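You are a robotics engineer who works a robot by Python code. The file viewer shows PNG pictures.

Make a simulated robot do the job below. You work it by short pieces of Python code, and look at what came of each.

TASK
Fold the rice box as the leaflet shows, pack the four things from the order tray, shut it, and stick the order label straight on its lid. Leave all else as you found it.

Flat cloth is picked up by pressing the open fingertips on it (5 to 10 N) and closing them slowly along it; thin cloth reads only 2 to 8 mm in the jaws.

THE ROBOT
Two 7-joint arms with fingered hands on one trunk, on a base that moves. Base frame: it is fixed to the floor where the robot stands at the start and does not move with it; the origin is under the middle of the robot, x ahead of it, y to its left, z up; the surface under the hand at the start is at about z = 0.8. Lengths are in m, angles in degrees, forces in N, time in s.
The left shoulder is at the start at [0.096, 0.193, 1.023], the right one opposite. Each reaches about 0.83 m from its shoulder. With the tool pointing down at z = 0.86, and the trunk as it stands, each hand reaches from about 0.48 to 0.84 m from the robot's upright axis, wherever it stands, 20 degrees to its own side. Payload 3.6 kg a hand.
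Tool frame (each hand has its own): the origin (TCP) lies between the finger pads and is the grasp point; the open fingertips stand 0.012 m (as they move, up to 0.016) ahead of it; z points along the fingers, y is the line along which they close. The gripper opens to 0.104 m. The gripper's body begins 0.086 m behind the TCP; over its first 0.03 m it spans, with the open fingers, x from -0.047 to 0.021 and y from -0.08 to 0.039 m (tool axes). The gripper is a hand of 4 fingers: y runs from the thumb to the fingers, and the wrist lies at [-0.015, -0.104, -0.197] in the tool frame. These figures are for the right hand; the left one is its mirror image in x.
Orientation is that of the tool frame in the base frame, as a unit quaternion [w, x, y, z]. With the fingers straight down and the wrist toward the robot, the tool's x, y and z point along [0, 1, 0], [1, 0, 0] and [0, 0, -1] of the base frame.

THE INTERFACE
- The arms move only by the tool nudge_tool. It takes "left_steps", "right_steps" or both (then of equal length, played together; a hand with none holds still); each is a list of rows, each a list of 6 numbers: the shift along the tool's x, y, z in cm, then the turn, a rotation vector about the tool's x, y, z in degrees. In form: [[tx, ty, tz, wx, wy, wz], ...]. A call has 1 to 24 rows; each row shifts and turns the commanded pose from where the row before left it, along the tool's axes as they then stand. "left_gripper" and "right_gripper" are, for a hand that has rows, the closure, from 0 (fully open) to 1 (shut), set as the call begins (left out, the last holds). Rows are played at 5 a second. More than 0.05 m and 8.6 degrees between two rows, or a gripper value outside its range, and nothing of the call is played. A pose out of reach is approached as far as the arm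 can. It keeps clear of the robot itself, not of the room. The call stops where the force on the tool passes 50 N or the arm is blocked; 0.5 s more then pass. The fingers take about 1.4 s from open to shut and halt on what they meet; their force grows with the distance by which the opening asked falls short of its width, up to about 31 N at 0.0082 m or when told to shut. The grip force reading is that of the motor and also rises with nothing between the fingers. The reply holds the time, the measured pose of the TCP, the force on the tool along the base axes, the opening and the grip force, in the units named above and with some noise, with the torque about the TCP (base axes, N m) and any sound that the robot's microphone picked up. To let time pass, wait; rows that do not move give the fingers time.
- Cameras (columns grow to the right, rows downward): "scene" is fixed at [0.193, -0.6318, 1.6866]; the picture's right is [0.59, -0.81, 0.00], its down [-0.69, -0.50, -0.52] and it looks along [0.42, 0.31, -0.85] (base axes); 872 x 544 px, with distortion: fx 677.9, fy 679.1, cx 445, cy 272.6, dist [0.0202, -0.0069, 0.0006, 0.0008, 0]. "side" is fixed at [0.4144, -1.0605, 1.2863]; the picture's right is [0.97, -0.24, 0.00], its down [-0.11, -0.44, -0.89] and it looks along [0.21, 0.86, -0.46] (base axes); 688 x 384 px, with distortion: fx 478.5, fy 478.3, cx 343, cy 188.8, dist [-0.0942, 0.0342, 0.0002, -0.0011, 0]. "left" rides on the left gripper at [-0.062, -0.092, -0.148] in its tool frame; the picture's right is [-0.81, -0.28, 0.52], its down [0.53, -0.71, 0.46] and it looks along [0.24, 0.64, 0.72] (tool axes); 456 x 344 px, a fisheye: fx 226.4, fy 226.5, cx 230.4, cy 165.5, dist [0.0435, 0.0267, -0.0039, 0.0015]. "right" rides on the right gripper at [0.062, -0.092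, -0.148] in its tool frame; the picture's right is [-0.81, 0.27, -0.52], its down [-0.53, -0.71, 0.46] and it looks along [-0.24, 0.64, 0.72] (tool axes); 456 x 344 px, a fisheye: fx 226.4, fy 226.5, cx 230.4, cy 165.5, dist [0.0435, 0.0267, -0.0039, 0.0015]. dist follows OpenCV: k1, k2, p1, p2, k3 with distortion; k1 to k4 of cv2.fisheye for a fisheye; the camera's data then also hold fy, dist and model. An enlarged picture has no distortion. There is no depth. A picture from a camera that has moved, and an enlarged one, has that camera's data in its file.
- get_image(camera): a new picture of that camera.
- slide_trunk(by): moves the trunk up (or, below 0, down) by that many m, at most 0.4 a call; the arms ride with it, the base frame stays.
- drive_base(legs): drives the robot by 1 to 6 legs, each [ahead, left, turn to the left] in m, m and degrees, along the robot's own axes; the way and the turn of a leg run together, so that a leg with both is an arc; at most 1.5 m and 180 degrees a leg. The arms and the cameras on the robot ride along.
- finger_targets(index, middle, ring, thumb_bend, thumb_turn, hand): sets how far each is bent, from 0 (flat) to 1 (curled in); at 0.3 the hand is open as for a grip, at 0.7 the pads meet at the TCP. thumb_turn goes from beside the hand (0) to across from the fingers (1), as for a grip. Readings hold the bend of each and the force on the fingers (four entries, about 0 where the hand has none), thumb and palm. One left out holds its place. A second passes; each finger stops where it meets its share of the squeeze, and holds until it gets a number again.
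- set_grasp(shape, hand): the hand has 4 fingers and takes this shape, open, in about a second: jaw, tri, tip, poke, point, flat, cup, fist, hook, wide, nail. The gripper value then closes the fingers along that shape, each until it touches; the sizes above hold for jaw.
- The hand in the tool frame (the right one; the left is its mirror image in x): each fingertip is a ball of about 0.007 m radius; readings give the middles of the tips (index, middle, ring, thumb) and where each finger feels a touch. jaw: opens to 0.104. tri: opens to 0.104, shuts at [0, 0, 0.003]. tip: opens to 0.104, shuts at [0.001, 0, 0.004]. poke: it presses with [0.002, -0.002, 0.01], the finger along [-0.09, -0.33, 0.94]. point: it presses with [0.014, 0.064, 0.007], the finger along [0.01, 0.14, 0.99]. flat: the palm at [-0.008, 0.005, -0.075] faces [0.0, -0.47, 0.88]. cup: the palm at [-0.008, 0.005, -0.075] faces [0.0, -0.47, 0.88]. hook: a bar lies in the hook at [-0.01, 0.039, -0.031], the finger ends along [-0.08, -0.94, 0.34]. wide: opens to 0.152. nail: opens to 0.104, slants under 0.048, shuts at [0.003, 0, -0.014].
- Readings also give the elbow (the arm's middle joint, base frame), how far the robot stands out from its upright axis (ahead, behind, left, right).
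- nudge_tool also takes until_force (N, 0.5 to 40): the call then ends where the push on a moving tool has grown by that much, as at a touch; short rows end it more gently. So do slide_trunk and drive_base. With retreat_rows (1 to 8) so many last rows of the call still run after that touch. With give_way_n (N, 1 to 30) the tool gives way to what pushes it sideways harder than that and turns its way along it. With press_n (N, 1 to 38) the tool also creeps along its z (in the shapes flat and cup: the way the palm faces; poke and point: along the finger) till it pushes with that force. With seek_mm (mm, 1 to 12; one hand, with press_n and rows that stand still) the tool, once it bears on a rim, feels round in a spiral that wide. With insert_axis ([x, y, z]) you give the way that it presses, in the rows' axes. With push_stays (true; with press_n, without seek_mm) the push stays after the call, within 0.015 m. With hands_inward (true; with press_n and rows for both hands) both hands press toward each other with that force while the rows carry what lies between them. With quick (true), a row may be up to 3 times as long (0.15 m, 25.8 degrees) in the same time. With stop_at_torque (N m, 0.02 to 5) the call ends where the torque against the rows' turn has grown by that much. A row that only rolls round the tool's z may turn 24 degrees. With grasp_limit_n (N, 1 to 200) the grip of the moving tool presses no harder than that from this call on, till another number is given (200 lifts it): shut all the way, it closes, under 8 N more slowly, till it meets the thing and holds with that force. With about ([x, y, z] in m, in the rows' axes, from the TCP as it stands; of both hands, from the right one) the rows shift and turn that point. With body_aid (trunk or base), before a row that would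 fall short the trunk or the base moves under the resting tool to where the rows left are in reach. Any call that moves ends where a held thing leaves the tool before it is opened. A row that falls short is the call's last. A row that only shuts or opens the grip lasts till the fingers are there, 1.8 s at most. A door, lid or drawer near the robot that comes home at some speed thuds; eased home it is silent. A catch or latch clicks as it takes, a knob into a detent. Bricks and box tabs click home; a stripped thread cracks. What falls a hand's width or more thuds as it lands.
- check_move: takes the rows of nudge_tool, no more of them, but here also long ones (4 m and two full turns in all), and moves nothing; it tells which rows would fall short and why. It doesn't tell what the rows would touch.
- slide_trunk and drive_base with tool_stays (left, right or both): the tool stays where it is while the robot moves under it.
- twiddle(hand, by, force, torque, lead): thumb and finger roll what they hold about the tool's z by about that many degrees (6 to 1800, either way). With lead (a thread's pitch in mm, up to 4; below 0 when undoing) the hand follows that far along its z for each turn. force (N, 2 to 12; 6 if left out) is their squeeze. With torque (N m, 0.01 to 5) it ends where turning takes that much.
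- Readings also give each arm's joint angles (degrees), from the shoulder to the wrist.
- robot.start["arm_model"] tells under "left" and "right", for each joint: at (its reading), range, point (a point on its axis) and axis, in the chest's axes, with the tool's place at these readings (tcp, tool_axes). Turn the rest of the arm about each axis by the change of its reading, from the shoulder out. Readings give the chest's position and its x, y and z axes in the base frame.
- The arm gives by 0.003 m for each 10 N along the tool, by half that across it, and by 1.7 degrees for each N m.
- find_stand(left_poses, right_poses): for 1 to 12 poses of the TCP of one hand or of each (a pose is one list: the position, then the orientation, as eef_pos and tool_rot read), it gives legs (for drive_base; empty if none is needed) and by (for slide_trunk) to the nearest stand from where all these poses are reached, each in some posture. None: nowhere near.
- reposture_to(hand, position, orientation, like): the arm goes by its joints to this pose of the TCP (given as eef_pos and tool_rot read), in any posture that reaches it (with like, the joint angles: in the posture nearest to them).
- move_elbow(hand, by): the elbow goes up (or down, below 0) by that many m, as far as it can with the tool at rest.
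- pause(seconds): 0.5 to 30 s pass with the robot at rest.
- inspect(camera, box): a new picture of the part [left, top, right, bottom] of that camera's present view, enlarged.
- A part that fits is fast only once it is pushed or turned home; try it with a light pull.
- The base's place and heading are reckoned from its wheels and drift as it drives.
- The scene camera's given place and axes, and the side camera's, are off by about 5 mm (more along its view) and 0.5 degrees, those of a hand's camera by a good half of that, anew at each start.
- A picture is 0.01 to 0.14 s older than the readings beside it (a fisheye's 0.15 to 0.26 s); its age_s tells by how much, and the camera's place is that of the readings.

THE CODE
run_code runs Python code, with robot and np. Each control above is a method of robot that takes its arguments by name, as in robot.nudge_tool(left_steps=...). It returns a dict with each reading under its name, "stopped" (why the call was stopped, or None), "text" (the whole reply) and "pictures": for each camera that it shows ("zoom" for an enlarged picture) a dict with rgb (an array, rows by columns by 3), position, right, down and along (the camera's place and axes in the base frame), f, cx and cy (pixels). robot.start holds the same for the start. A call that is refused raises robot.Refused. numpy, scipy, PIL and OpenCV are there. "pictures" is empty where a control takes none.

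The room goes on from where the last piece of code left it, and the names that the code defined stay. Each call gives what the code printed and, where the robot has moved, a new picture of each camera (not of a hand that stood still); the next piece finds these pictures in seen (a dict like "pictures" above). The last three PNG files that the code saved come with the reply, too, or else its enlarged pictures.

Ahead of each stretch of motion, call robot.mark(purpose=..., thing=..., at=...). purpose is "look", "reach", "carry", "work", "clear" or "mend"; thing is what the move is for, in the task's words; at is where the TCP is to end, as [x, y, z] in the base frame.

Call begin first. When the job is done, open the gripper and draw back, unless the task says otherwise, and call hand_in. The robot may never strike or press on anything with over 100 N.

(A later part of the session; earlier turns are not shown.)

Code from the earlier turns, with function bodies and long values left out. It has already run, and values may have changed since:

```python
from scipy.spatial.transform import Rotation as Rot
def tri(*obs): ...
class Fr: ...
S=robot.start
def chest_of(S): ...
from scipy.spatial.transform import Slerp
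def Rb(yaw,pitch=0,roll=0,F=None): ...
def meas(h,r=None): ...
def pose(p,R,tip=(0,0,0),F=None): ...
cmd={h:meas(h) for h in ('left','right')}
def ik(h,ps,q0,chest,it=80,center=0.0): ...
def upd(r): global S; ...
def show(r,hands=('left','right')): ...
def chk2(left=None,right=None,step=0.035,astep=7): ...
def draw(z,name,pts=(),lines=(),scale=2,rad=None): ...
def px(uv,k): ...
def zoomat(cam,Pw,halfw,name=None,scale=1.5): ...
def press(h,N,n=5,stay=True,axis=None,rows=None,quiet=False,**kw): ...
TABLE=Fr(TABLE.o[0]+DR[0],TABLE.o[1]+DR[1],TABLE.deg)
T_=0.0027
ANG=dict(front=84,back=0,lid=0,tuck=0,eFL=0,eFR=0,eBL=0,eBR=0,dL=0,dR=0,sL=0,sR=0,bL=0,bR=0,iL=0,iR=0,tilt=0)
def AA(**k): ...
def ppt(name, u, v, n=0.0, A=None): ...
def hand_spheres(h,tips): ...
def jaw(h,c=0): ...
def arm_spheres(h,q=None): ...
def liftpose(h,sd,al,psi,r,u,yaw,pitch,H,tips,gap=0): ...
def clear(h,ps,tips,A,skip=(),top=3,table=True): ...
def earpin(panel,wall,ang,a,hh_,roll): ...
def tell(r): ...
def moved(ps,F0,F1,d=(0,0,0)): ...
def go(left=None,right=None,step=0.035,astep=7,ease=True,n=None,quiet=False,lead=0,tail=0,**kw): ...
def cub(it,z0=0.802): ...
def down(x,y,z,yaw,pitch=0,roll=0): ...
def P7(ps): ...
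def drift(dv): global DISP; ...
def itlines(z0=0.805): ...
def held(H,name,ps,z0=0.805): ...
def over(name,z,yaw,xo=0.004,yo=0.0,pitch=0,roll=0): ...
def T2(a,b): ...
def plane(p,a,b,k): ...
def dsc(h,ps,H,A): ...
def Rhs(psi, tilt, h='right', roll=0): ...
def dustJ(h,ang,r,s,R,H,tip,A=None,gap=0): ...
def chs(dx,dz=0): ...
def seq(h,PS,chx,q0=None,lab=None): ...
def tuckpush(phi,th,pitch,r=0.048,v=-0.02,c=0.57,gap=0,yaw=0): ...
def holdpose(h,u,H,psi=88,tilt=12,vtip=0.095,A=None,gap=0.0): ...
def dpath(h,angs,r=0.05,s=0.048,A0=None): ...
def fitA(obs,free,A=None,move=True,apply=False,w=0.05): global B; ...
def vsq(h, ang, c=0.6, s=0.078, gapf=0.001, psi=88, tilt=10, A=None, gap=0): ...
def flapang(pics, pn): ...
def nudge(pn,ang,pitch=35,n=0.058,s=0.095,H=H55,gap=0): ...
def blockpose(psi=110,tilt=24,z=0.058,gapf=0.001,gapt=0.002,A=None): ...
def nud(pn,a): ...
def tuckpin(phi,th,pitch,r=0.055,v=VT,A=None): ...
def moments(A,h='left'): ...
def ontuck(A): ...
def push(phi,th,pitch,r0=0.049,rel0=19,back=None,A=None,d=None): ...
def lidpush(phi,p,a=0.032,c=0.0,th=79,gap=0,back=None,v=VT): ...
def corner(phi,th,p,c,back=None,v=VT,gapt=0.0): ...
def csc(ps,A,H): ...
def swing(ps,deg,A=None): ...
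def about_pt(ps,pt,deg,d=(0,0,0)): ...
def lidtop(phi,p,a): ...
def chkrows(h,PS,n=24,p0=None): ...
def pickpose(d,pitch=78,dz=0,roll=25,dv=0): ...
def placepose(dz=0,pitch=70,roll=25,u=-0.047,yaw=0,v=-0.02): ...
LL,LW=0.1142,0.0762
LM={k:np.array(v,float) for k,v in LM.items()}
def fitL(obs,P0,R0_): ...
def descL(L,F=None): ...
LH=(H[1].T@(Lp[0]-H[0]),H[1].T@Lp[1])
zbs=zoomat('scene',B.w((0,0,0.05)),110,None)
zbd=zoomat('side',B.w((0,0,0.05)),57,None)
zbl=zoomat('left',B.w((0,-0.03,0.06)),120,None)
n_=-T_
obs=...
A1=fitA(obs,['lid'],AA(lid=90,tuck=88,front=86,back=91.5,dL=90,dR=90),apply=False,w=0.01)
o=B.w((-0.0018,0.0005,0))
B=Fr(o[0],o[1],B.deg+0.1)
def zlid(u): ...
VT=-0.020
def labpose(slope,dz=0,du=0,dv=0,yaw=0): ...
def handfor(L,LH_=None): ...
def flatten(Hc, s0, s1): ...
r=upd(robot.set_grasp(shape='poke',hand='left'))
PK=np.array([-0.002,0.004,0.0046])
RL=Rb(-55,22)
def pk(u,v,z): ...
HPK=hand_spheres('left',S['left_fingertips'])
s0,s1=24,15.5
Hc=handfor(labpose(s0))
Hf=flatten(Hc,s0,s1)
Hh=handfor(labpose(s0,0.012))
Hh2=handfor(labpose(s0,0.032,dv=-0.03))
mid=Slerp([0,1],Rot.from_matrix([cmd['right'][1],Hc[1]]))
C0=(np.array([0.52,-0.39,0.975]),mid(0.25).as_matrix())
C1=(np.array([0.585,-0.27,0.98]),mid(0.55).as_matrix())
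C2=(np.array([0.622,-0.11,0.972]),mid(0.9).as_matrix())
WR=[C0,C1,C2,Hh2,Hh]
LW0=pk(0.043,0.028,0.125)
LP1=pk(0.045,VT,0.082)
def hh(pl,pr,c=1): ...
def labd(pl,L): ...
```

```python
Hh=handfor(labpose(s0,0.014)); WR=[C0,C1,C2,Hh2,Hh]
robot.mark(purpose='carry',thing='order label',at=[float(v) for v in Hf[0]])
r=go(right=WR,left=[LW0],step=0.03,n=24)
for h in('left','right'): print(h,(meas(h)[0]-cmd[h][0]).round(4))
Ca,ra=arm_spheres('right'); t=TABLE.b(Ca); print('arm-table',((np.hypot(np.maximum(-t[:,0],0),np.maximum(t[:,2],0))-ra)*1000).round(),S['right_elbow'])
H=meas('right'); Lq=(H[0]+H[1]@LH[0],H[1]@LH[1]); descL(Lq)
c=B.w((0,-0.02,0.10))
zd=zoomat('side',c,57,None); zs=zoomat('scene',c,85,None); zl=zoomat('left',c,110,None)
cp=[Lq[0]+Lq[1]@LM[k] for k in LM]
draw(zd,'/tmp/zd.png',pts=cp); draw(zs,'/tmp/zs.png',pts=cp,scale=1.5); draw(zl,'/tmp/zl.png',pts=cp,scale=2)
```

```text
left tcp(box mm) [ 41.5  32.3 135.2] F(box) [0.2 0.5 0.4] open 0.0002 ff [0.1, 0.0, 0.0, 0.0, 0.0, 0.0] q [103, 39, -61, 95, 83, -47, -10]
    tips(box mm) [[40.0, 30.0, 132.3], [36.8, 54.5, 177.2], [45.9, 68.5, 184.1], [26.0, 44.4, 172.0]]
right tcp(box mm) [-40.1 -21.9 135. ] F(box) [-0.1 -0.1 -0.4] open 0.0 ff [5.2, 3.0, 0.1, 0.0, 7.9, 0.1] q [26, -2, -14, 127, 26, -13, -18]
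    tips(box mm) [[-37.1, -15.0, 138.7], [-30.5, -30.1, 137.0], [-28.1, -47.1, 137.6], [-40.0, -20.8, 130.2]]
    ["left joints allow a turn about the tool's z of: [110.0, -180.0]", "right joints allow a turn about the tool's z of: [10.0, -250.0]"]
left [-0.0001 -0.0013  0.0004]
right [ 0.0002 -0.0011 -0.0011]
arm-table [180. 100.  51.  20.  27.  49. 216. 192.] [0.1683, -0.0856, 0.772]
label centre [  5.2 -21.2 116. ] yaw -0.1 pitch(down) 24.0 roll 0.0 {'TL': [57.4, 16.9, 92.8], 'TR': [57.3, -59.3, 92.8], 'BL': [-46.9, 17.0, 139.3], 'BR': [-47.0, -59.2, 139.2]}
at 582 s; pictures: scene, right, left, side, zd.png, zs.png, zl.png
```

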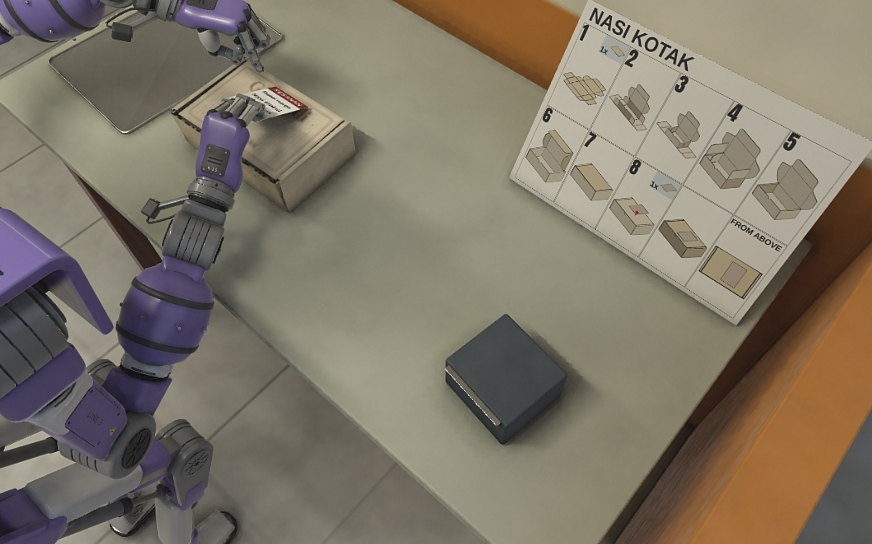

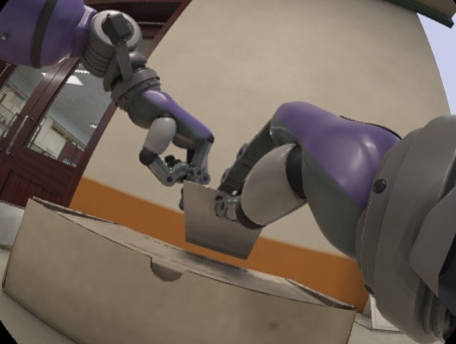

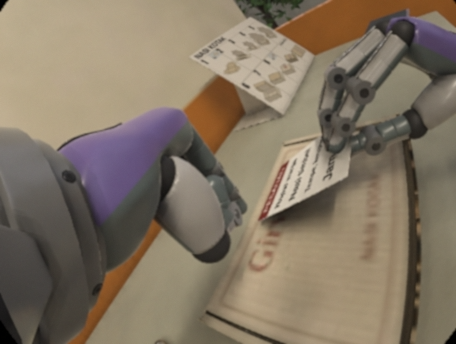

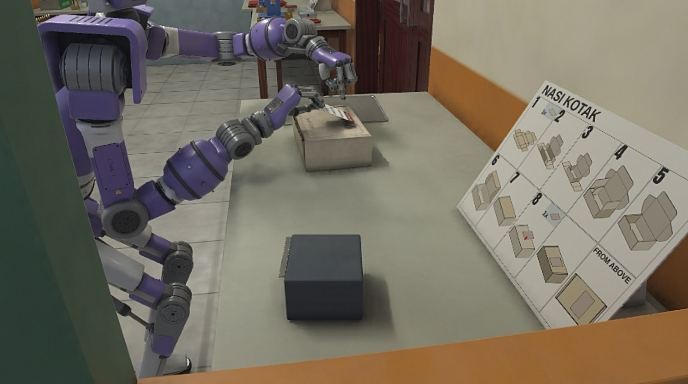

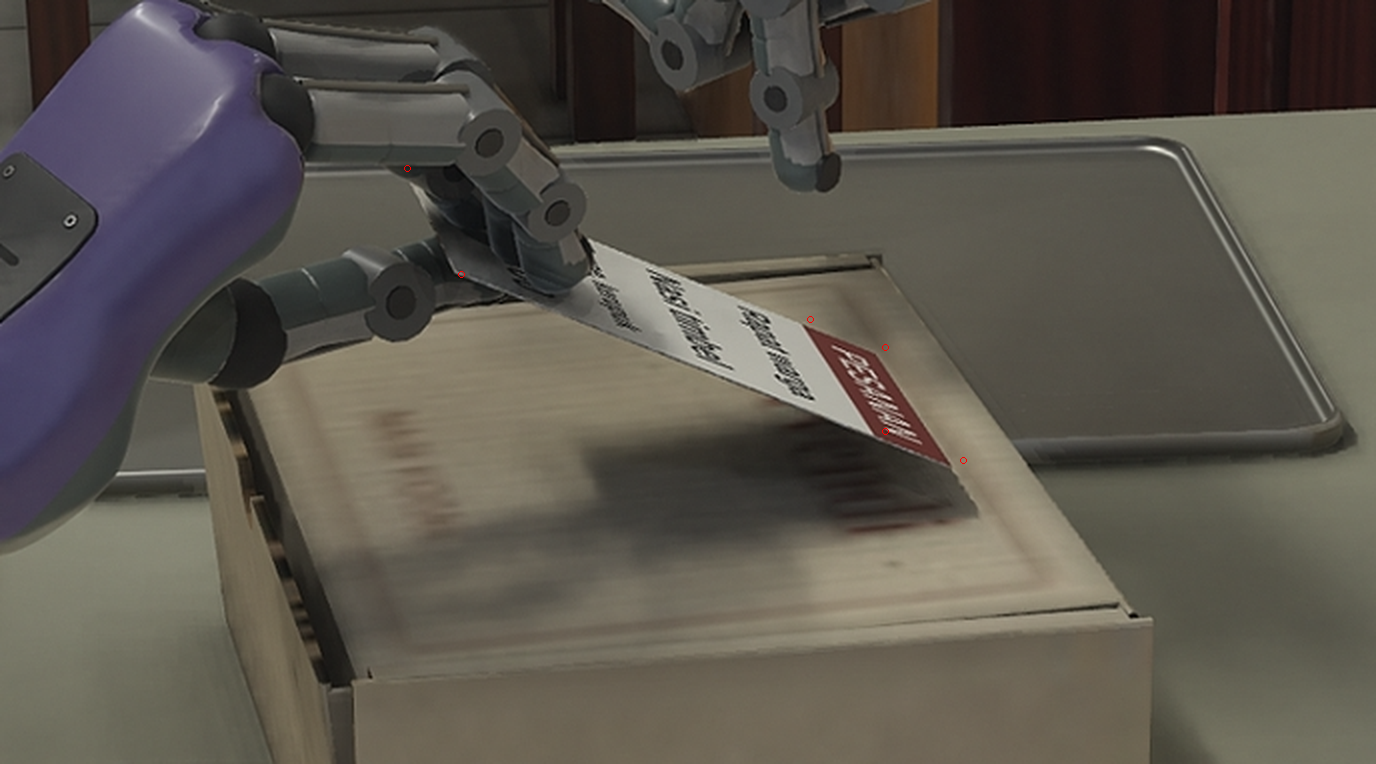

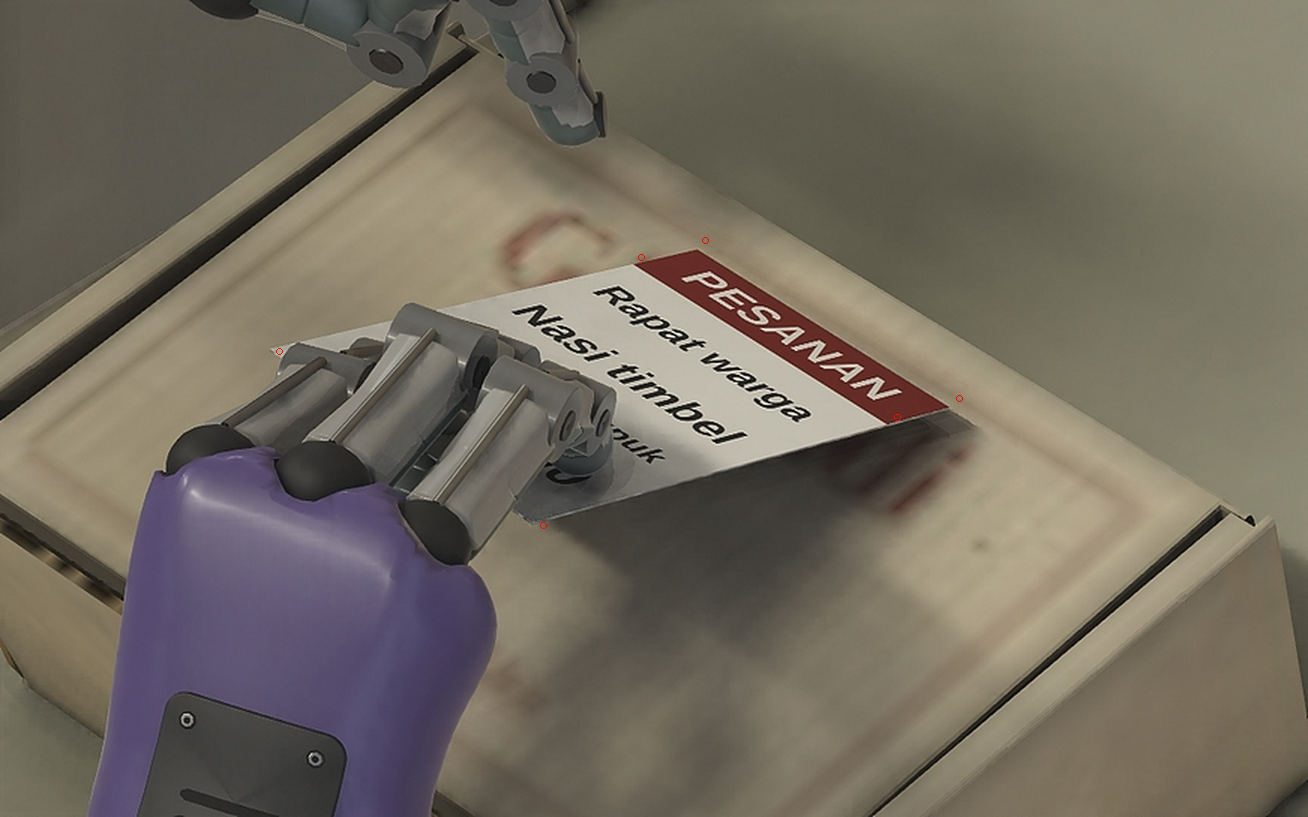

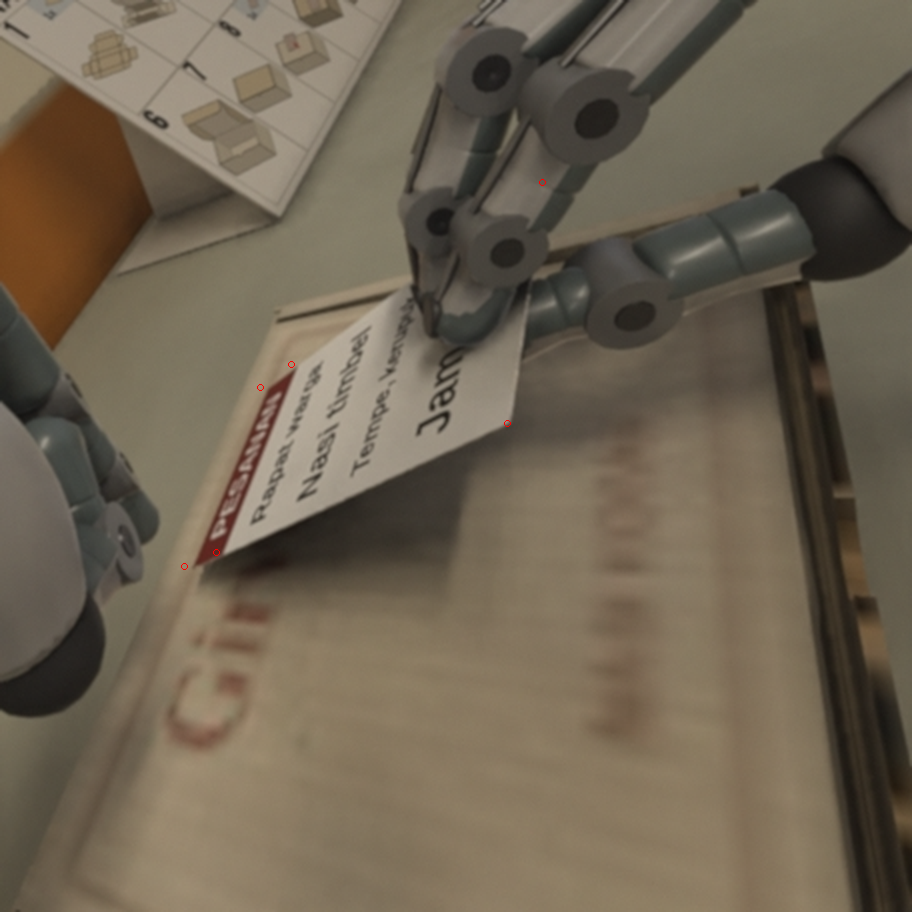

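```python
oS=(zd,2,dict(TL=(874,352),TR=(950,466),rL=(803,325),rR=(876,437),BR=(454,273)))
oC=(zs,1.5,dict(TL=(697,250),TR=(947,409),rL=(634,265),rR=(887,425),BL=(270,350),BR=(533,523)))
oL=(zl,2,dict(TL=(193,566),TR=(268,392),BL=(513,421),rL=(224,552),rR=(296,370)))
Lp=fitL([oS,oC],*Lq); descL(Lp); Lp3=fitL([oS,oC,oL],*Lq); descL(Lp3)
LH=(cmd['right'][1].T@(Lp3[0]-cmd['right'][0]),cmd['right'][1].T@Lp3[1])
s0=25.5
Hc=handfor(labpose(s0)); Hf=flatten(Hc,s0,s1)
print('Hc',(B.b(Hc[0])*1000).round(1),'Hf',(B.b(Hf[0])*1000).round(1),'turn',np.degrees(Rot.from_matrix(Hc[1]@cmd['right'][1].T).as_rotvec()).round(2))
q=np.array(S['right_joint angles'],float)
for ps in (Hc,Hf,(Hf[0]+B.R@np.array([-0.02,-0.005,0.0]),Hf[1])):
    q,e,pts=ik('right',ps,q,chest_of(S)); Ca,ra=arm_spheres('right',q); t=TABLE.b(Ca); print('arm-table',((np.hypot(np.maximum(-t[:,0],0),np.maximum(t[:,2],0))-ra)*1000).round(), clear('right',ps,jaw('right',0.88),ANG))
Ca,ra=arm_spheres('right'); z2=zoomat('side',Ca[4],90,None); draw(z2,'/tmp/zd.png',lines=[[TABLE.w((0,-0.3,0)),TABLE.w((0,0.3,0))]],pts=[Ca[3]],rad=0.058,scale=1.5)
```

```text
res mm [0.5 0.4 0.4 0.3 0.2 0.2 0.5 0.3 0.1 0.  0.2]
label centre [  3.6 -19.7 115.2] yaw -0.3 pitch(down) 25.1 roll 0.0 {'TL': [55.5, 18.2, 91.0], 'TR': [55.1, -58.0, 91.0], 'BL': [-47.9, 18.7, 139.5], 'BR': [-48.3, -57.5, 139.4]}
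res mm [0.1 0.3 0.7 0.5 0.4 0.2 0.7 0.2 0.5 0.3 0.6 1.4 0.6 0.1 1.1 1.2]
label centre [  3.3 -20.6 115.8] yaw -0.1 pitch(down) 25.2 roll 0.3 {'TL': [55.1, 17.4, 91.6], 'TR': [54.8, -58.8, 91.3], 'BL': [-48.2, 17.6, 140.4], 'BR': [-48.5, -58.6, 140.0]}
Hc [-38.  -20.2 124.9] Hf [-44.3 -20.2 108.2] turn [-0.27  0.26  0.22]
arm-table [179.  98.  48.  15.  20.  40. 216. 191.] [(23, 'front', 'th1'), (23, 'lid', 'th3'), (27, 'tuck', 'th2')]
arm-table [188. 108.  56.  18.  10.  24. 220. 198.] [(6, 'lid', 'th3'), (8, 'front', 'th2'), (10, 'tuck', 'th2')]
arm-table [208. 128.  76.  37.  23.  24. 229. 213.] [(6, 'front', 'th2'), (7, 'lid', 'th3'), (9, 'tuck', 'th3')]
at 582 s; pictures: zd.png
```

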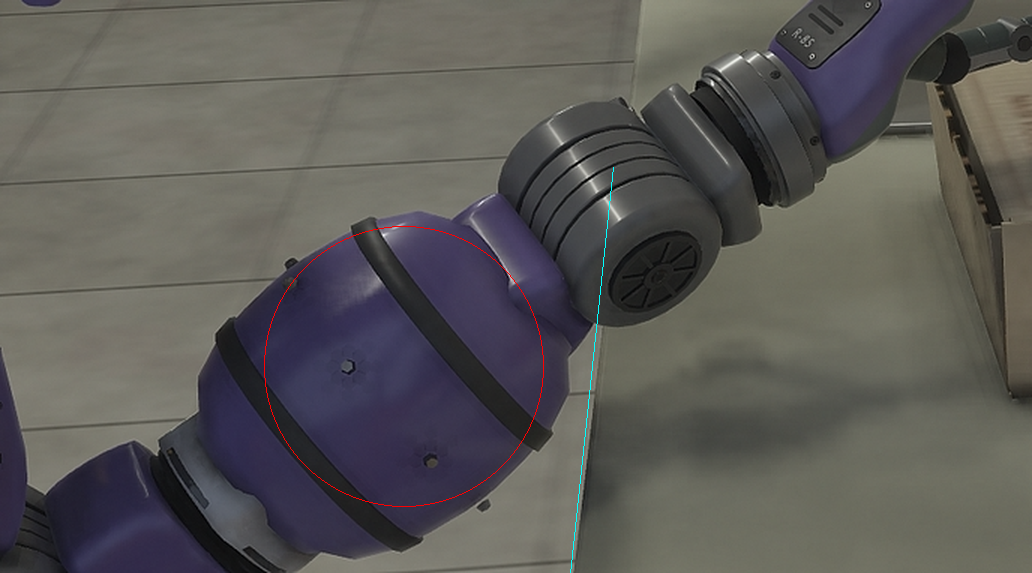

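```python
prof=np.array([(0,0.04),(0.036,0.036),(0.055,0.046),(0.078,0.061),(0.11,0.065),(0.15,0.061),(0.18,0.04)])
def fore(q):
    Ca,ra=arm_spheres('right',q); w=Ca[5]; a=(Ca[5]-Ca[4])/0.05
    e1=np.cross(a,[0,0,1]); e1/=np.linalg.norm(e1); e2=np.cross(a,e1); out=[]
    for s in np.linspace(0,0.18,37):
        r_=np.interp(s,prof[:,0],prof[:,1])
        for th in np.linspace(0,2*np.pi,48): out.append(w-a*s+r_*(np.cos(th)*e1+np.sin(th)*e2))
    t=TABLE.b(np.array(out)); return round(np.hypot(np.maximum(-t[:,0],0),np.maximum(t[:,2],0)).min()*1000,1)
q0=np.array(S['right_joint angles'],float); print('now',fore(q0))
for s0 in (25.5,28,30):
    Hc=handfor(labpose(s0)); q=q0; o=[]
    for ps in (Hc,flatten(Hc,s0,20),flatten(Hc,s0,17),flatten(Hc,s0,15.5)):
        q,e,pts=ik('right',ps,q,chest_of(S)); o.append(fore(q))
    print(s0,o)
```

```text
now 14.1
25.5 [np.float64(10.2), np.float64(12.0), np.float64(12.1), np.float64(11.9)]
28 [np.float64(13.2), np.float64(15.9), np.float64(16.3), np.float64(16.3)]
30 [np.float64(16.8), np.float64(18.7), np.float64(19.5), np.float64(19.4)]
at 582 s; pictures: none, as the robot has not moved
```

```python
s0,s1=27.5,16
Hc=handfor(labpose(s0)); Hm=flatten(Hc,s0,22); Hf=flatten(Hc,s0,s1)
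LW1=pk(0.044,-0.012,0.104)
robot.mark(purpose='carry',thing='order label',at=[float(v) for v in Hf[0]])
r=go(right=[Hc,Hm,Hf],left=[pk(0.044,0.005,0.118),LW1],n=11,until_force=4)
tell(r)
for h in('left','right'): print(h,(meas(h)[0]-cmd[h][0]).round(4))
print('forearm',fore(np.array(S['right_joint angles'],float)))
Lq=labpose(s1); c=B.w((0,-0.02,0.09))
zd=zoomat('side',c,57,None); zs=zoomat('scene',c,85,None); zl=zoomat('left',c,110,None)
cp=[Lq[0]+Lq[1]@LM[k] for k in LM]
draw(zd,'/tmp/zd.png',pts=cp); draw(zs,'/tmp/zs.png',pts=cp,scale=1.5); draw(zl,'/tmp/zl.png',pts=cp,scale=2)
```

```text
left tcp(box mm) [ 42.6  -6.5 112.7] F(box) [ 0.3  0.  -1.6] open 0.0002 ff [0.1, 0.0, 0.0, 0.0, 0.0, 0.0] q [101, 34, -64, 94, 76, -45, -5]
    tips(box mm) [[41.2, -8.8, 109.8], [37.9, 15.7, 154.7], [47.0, 29.7, 161.6], [27.2, 5.6, 149.5]]
right tcp(box mm) [-44.2 -22.  108.3] F(box) [-0.   0.2 -0.2] open 0.0 ff [4.4, 4.4, 0.3, 0.1, 8.8, 0.0] q [24, 0, -16, 125, 22, -10, -13]
    tips(box mm) [[-41.1, -14.9, 111.8], [-33.8, -30.9, 110.6], [-31.9, -47.0, 110.7], [-44.8, -21.2, 102.2]]
    ["left joints allow a turn about the tool's z of: [100.0, -200.0]", "right joints allow a turn about the tool's z of: [10.0, -170.0]"]
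['right_touch: [[0.0051, 0.0, 0.0036], [-0.0111, 0.0016, 0.0049], -, [0.0006, -0.0002, 0.0023]]']
left [ 0.0001 -0.0001 -0.0011]
right [-0.0002 -0.0017 -0.0008]
forearm 13.4
at 584 s; pictures: scene, right, left, side, zd.png, zs.png, zl.png
```

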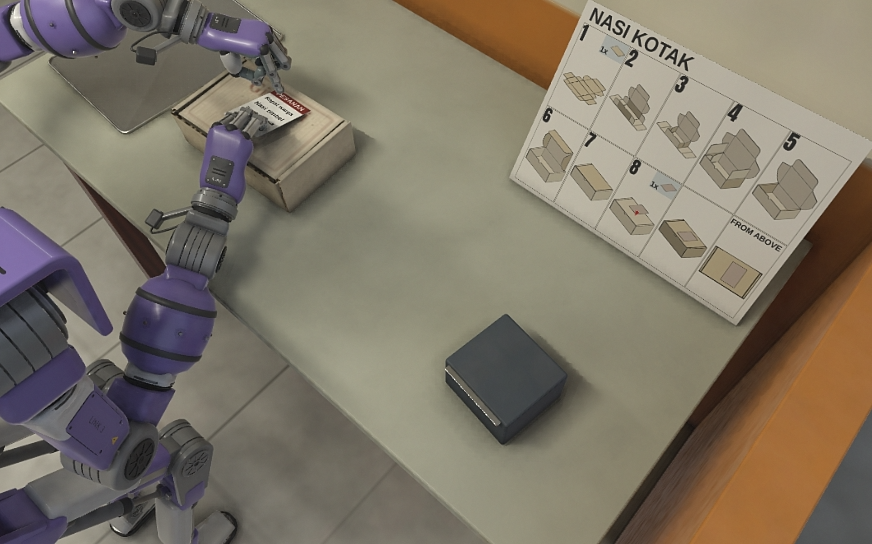

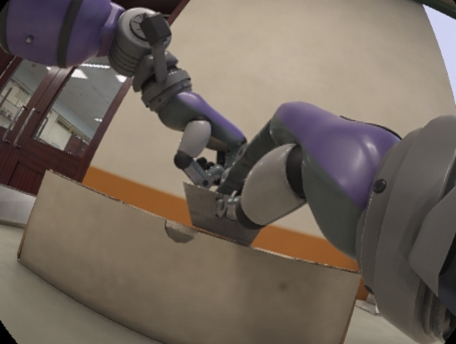

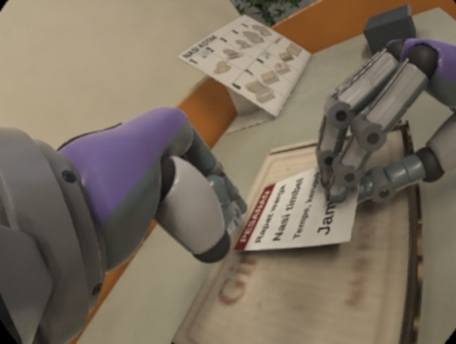

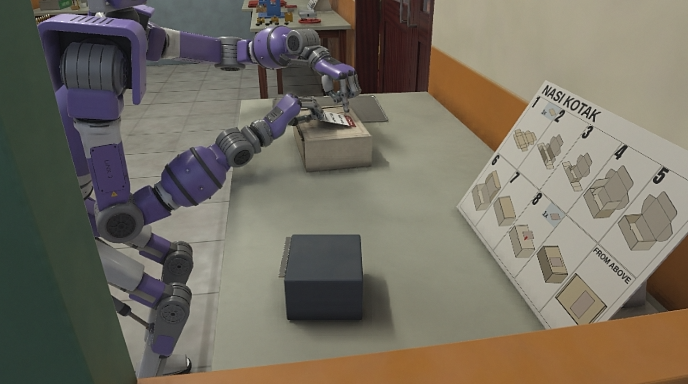

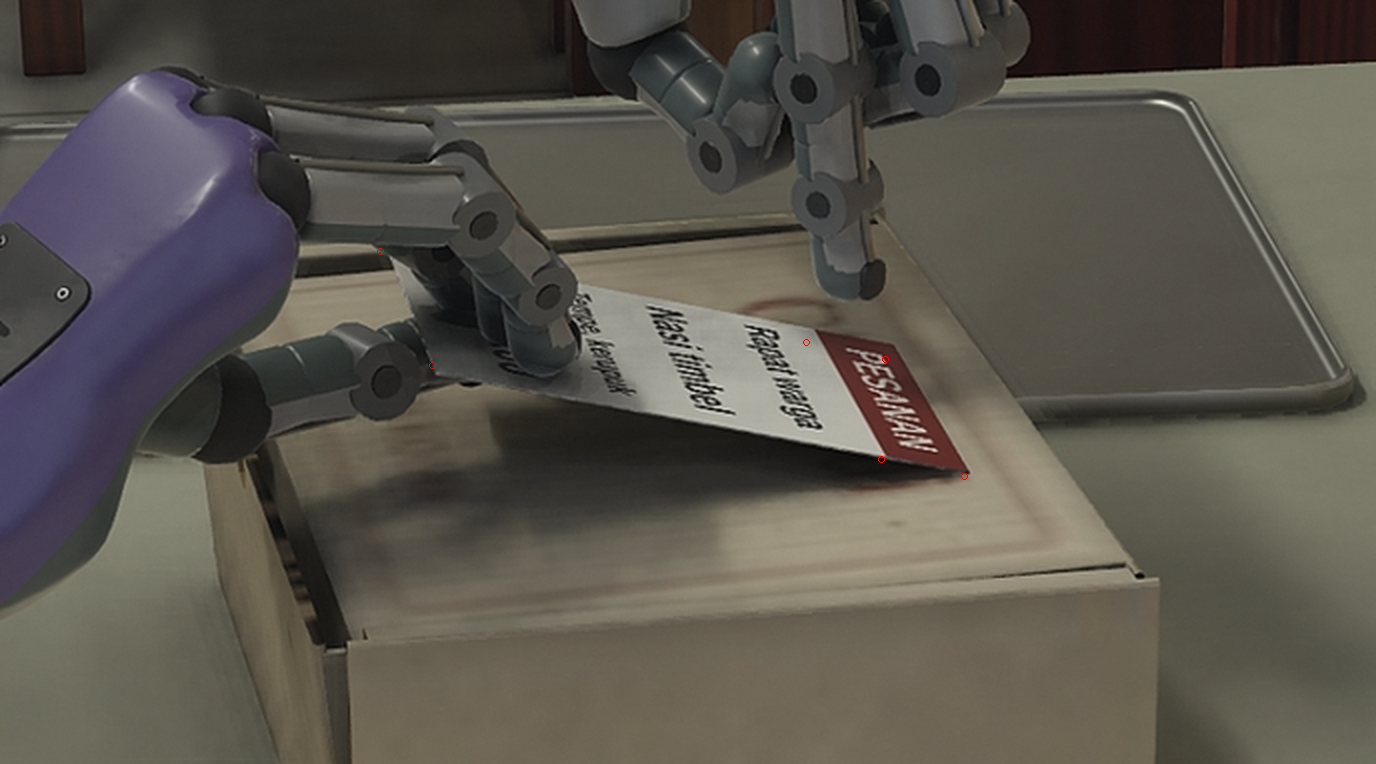

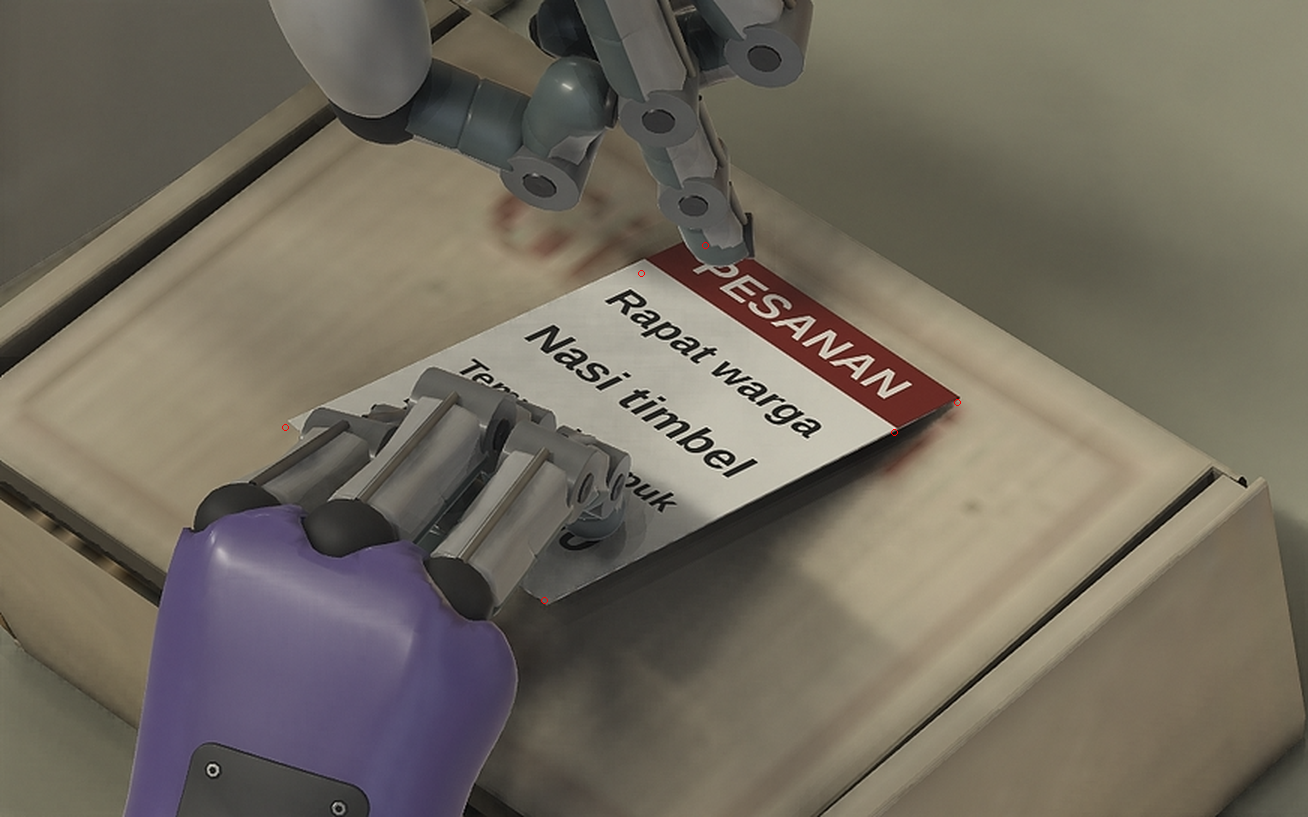

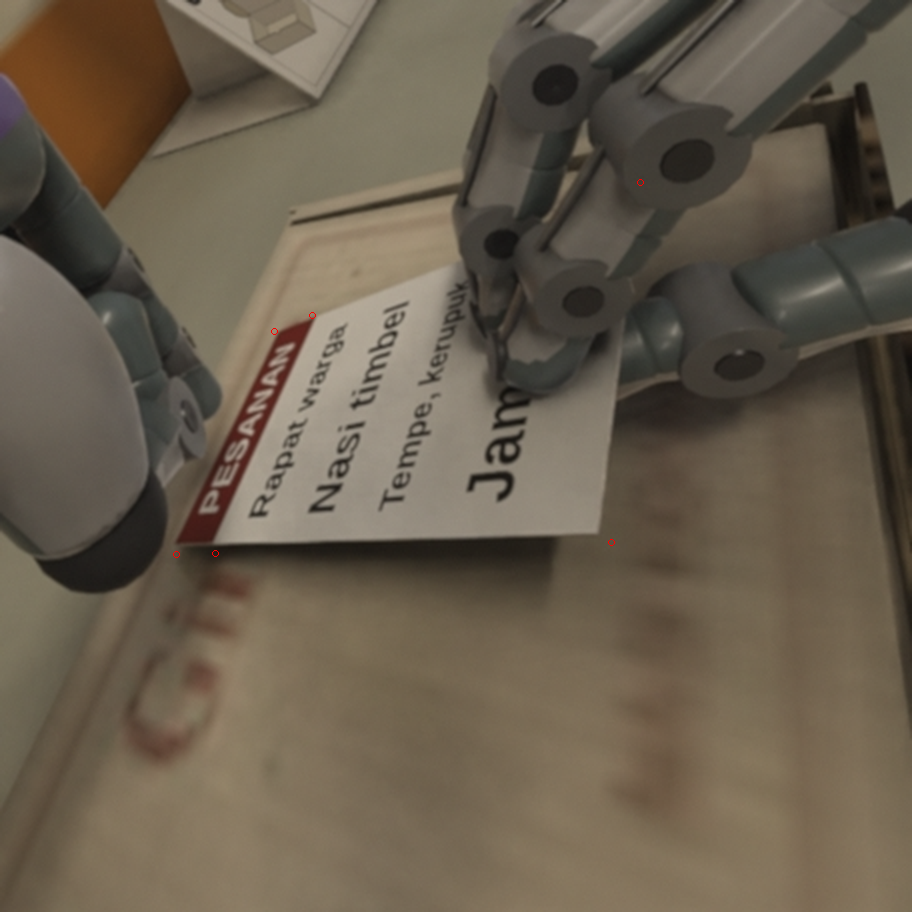

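```python
oS=(zd,2,dict(TL=(894,343),TR=(969,473),rL=(815,329),rR=(885,457),BR=(438,373)))
oC=(zs,1.5,dict(TR=(960,398),rL=(646,259),rR=(897,429),BL=(287,421),BR=(547,603)))
oL=(zl,2,dict(TL=(177,543),TR=(276,334),BL=(599,534),rL=(214,543),rR=(314,317)))
Lp=fitL([oS,oC],*Lq); descL(Lp); Lp3=fitL([oS,oC,oL],*Lq); descL(Lp3)
for L in (Lp,Lp3):
    e=B.R.T@L[1]; print('yaw of short edge %.2f, long edge %.2f'%(np.degrees(np.arctan2(-e[0,1],e[1,1])),np.degrees(np.arctan2(e[1,0],e[0,0]))))
    n=L[1][:,2]; rv=np.cross(n,[0,0,1]); Rf=Rot.from_rotvec(rv/np.linalg.norm(rv)*np.arccos(n[2])).as_matrix()@L[1]; e=B.R.T@Rf; print(' flat yaw %.2f'%np.degrees(np.arctan2(e[1,0],e[0,0])))
```

```text
res mm [0.3 0.2 0.2 0.3 0.5 0.1 0.3 0.1 0.3 0.2]
label centre [  3.4 -19.9  96.5] yaw -0.1 pitch(down) 14.8 roll 2.0 {'TL': [59.0, 18.1, 83.1], 'TR': [58.2, -58.0, 80.5], 'BL': [-51.3, 18.3, 112.4], 'BR': [-52.2, -57.9, 109.8]}
res mm [1.2 0.6 0.9 0.5 0.8 0.7 0.8 0.7 0.2 0.3 2.6 1.5 0.4 1.7 0.9]
label centre [  2.9 -20.6  96.6] yaw 0.1 pitch(down) 15.4 roll 2.0 {'TL': [58.3, 17.6, 82.7], 'TR': [57.7, -58.6, 80.1], 'BL': [-51.8, 17.5, 113.0], 'BR': [-52.4, -58.7, 110.5]}
yaw of short edge -0.61, long edge -0.09
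 flat yaw -0.35
yaw of short edge -0.47, long edge 0.06
 flat yaw -0.21
at 584 s; pictures: none, as the robot has not moved
```

```python
LP1=pk(0.0465,-0.018,0.079)
robot.mark(purpose='work',thing='order label',at=[float(v) for v in LP1[0]])
r=go(left=[pk(0.0465,-0.018,0.092),LP1],step=0.004,ease=False,until_force=1.8)
r=press('left',2.5,n=4,axis=(0,0,-1)); tell(r); show(r,['right'])
zd=zoomat('side',c,57,None); zs=zoomat('scene',c,85,None); zl=zoomat('left',c,110,None)
draw(zd,'/tmp/zd.png',pts=cp); draw(zs,'/tmp/zs.png',pts=cp,scale=1.5); draw(zl,'/tmp/zl.png',pts=cp,scale=2)
```

```text
STOPPED: stopped in row 7 (left hand): the force on the tool changed by as much as was asked; the commanded pose now lies on the row's line, as far along as the tool got
left tcp(box mm) [ 45.3 -14.2  93.6] F(box) [-0.2 -0.4  1.2] open 0.0002 ff [1.2, 0.0, 0.0, 0.0, 0.1, 0.1] q [100, 33, -65, 92, 75, -42, -5]
    tips(box mm) [[43.9, -16.5, 90.7], [40.6, 8.0, 135.6], [49.7, 22.0, 142.5], [29.8, -2.1, 130.4]]
    ["left joints allow a turn about the tool's z of: [90.0, -200.0]", "stopped in row 7 (left hand): the force on the tool changed by as much as was asked; the commanded pose now lies on the row's line, as far along as the tool got"]
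left tcp(box mm) [ 45.2 -14.2  93.2] F(box) [-0.   0.3  2.1] open 0.0002 ff [1.9, 0.1, 0.0, 0.0, 0.0, 0.0] q [100, 33, -65, 92, 75, -42, -5]
    tips(box mm) [[43.8, -16.5, 90.3], [40.4, 8.0, 135.2], [49.5, 22.1, 142.0], [29.7, -2.1, 130.0]]
    ["left joints allow a turn about the tool's z of: [90.0, -200.0]"]
['left_touch: [[-0.0032, -0.0018, 0.0082], -, -, -]', 'right_touch: [[0.0062, -0.0004, 0.0039], [-0.0105, 0.0003, 0.0036], [-0.0275, 0.0016, 0.0], [0.0003, -0.001, 0.0015]]']
right tcp(box mm) [-44.3 -22.  108.4] F(box) [ 0.9  0.  -0.8] open 0.0 ff [3.8, 4.0, 0.4, 0.1, 8.3, 0.1] q [24, 1, -16, 125, 22, -10, -13]
    tips(box mm) [[-41.2, -14.9, 111.9], [-33.9, -30.9, 110.8], [-30.4, -46.8, 110.9], [-44.9, -21.2, 102.3]]
    ["left joints allow a turn about the tool's z of: [90.0, -200.0]"]
at 587 s; pictures: scene, left, side, zd.png, zs.png, zl.png
```

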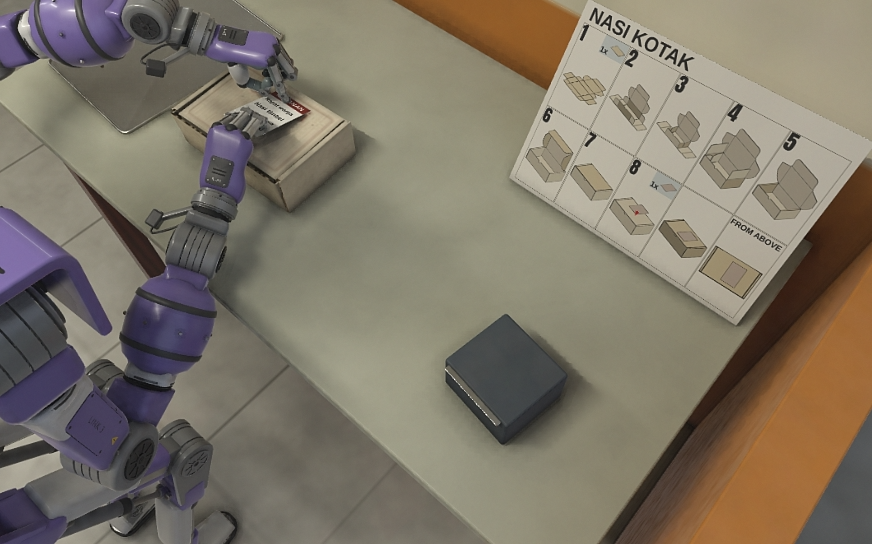

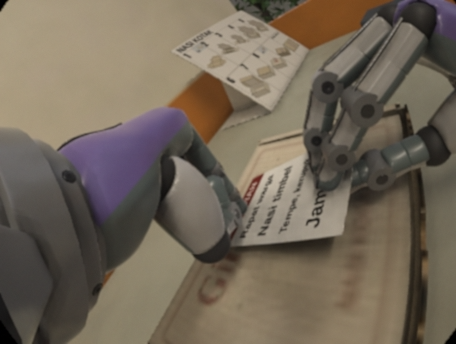

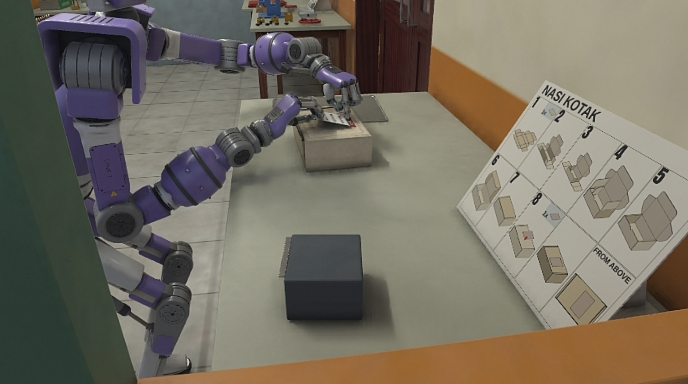

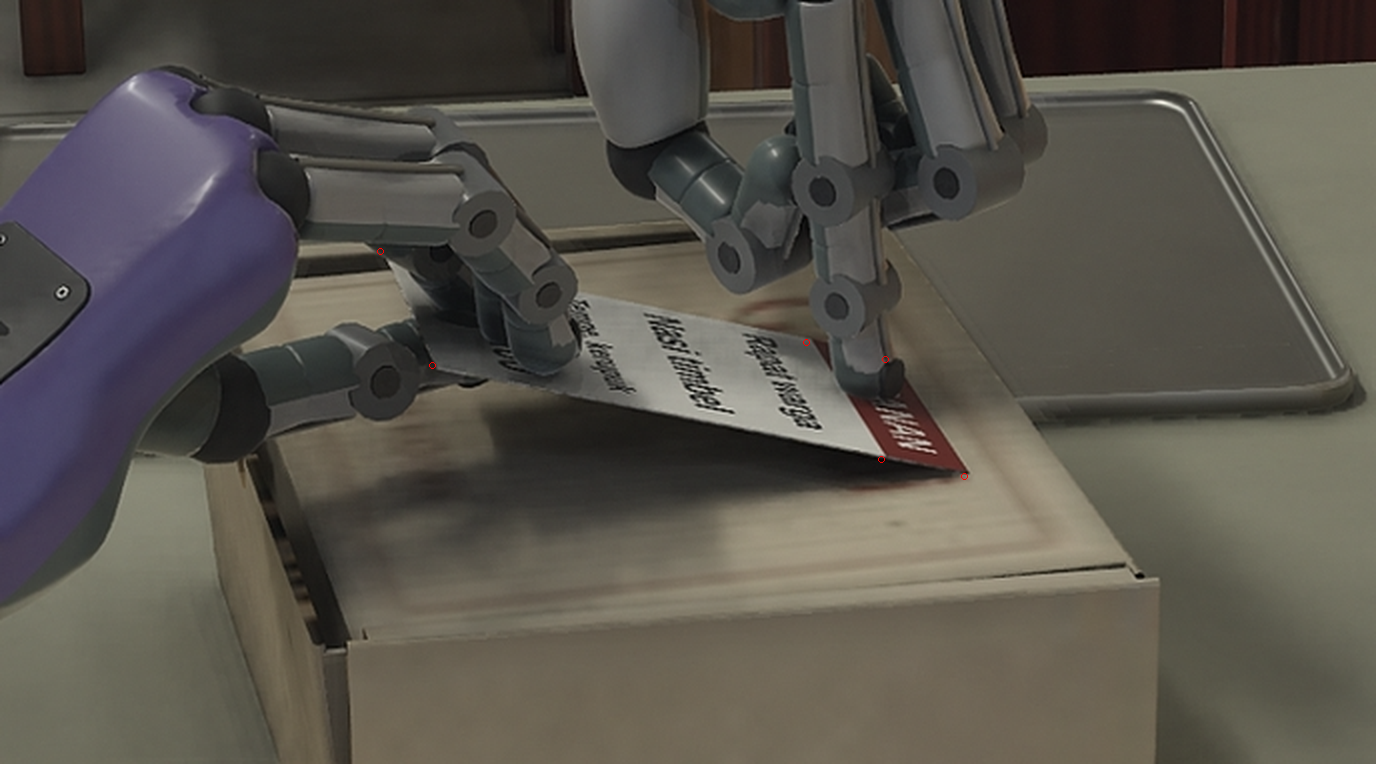

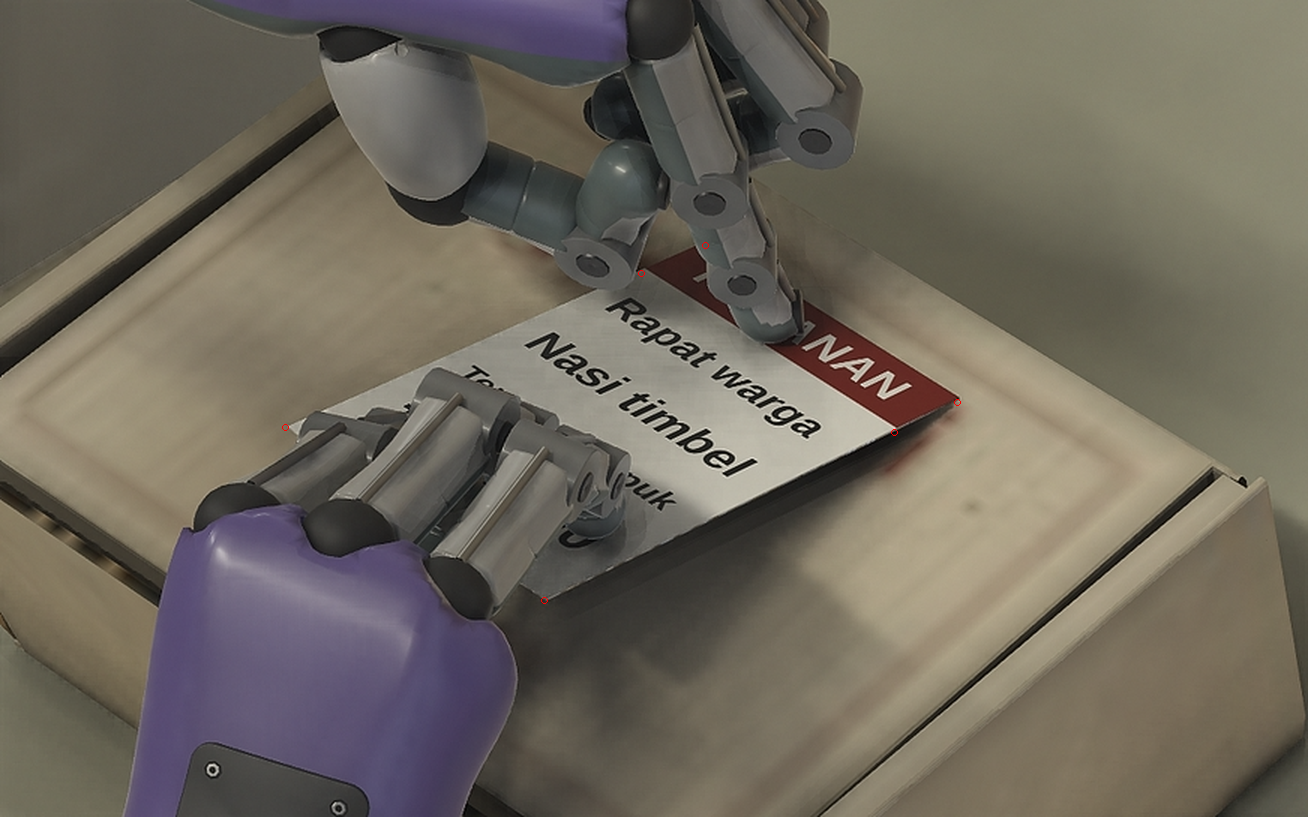

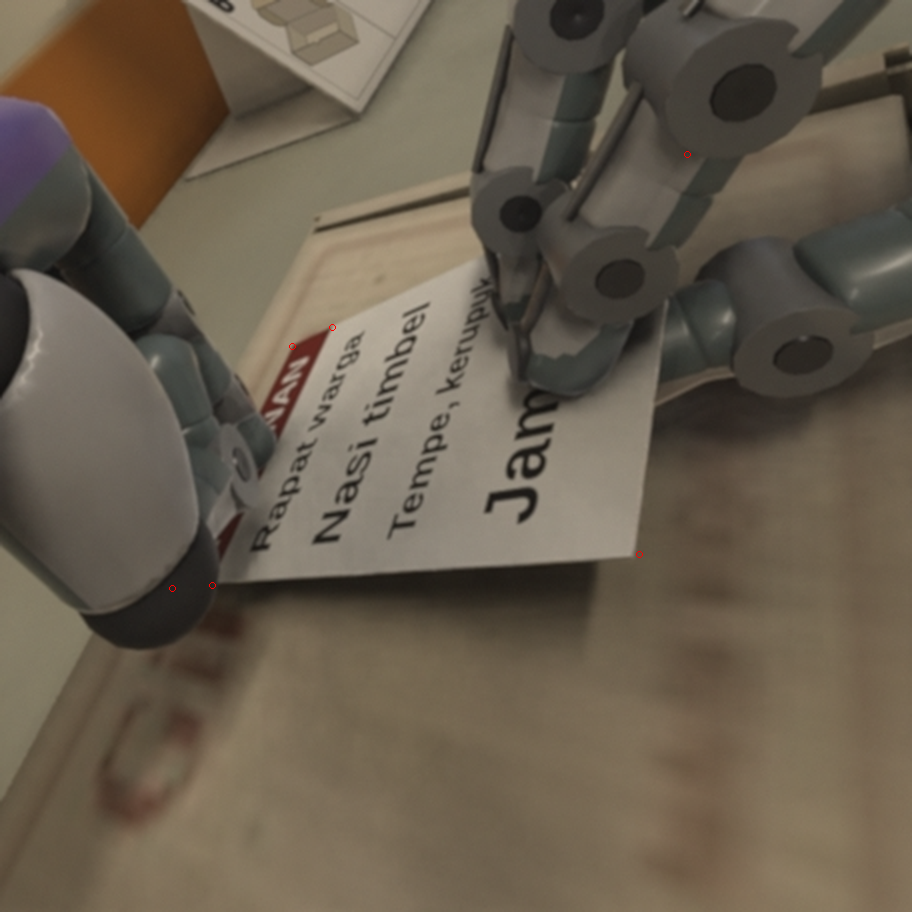

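```python
sh=lambda ps,d:(ps[0]+B.R@np.array(d,float),ps[1])
Hb=sh(cmd['right'],(-0.014,0,0.0015)); Hb2=sh(cmd['right'],(-0.04,-0.004,0.008))
robot.mark(purpose='clear',thing='order label',at=[float(v) for v in Hb2[0]])
r=go(right=[Hb,Hb2],step=0.006,lead=2,right_gripper=0.935); tell(r); show(r,['left'])
Lq=labpose(-1.1); cp=[Lq[0]+Lq[1]@LM[k] for k in LM]
zd=zoomat('side',c,57,None); zs=zoomat('scene',c,85,None); zl=zoomat('left',c,110,None)
draw(zd,'/tmp/zd.png',pts=cp); draw(zs,'/tmp/zs.png',pts=cp,scale=1.5); draw(zl,'/tmp/zl.png',pts=cp,scale=2)
```

```text
right tcp(box mm) [-82.8 -25.1 116.4] F(box) [-0.8 -0.2  0.2] open 0.0072 ff [0.0, 0.1, 0.0, 0.0, 0.0, 0.0] q [17, 1, -16, 133, 21, -11, -14]
    tips(box mm) [[-77.9, -17.3, 125.5], [-71.1, -33.5, 123.3], [-66.5, -49.2, 121.6], [-84.3, -23.5, 105.7]]
    ["right joints allow a turn about the tool's z of: [0.0, -250.0]"]
['left_touch: [[-0.0026, -0.0027, 0.0082], -, -, -]']
left tcp(box mm) [ 44.3 -13.   89.8] F(box) [0.6 0.2 1.6] open 0.0002 ff [0.8, 0.0, 0.1, 0.0, 0.1, 0.0] q [99, 33, -65, 92, 75, -42, -6]
    tips(box mm) [[43.0, -14.6, 87.2], [39.5, 9.3, 131.8], [48.6, 23.3, 138.6], [28.8, -0.8, 126.6]]
    ["right joints allow a turn about the tool's z of: [0.0, -250.0]"]
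at 591 s; pictures: scene, right, left, side, zd.png, zs.png, zl.png
```

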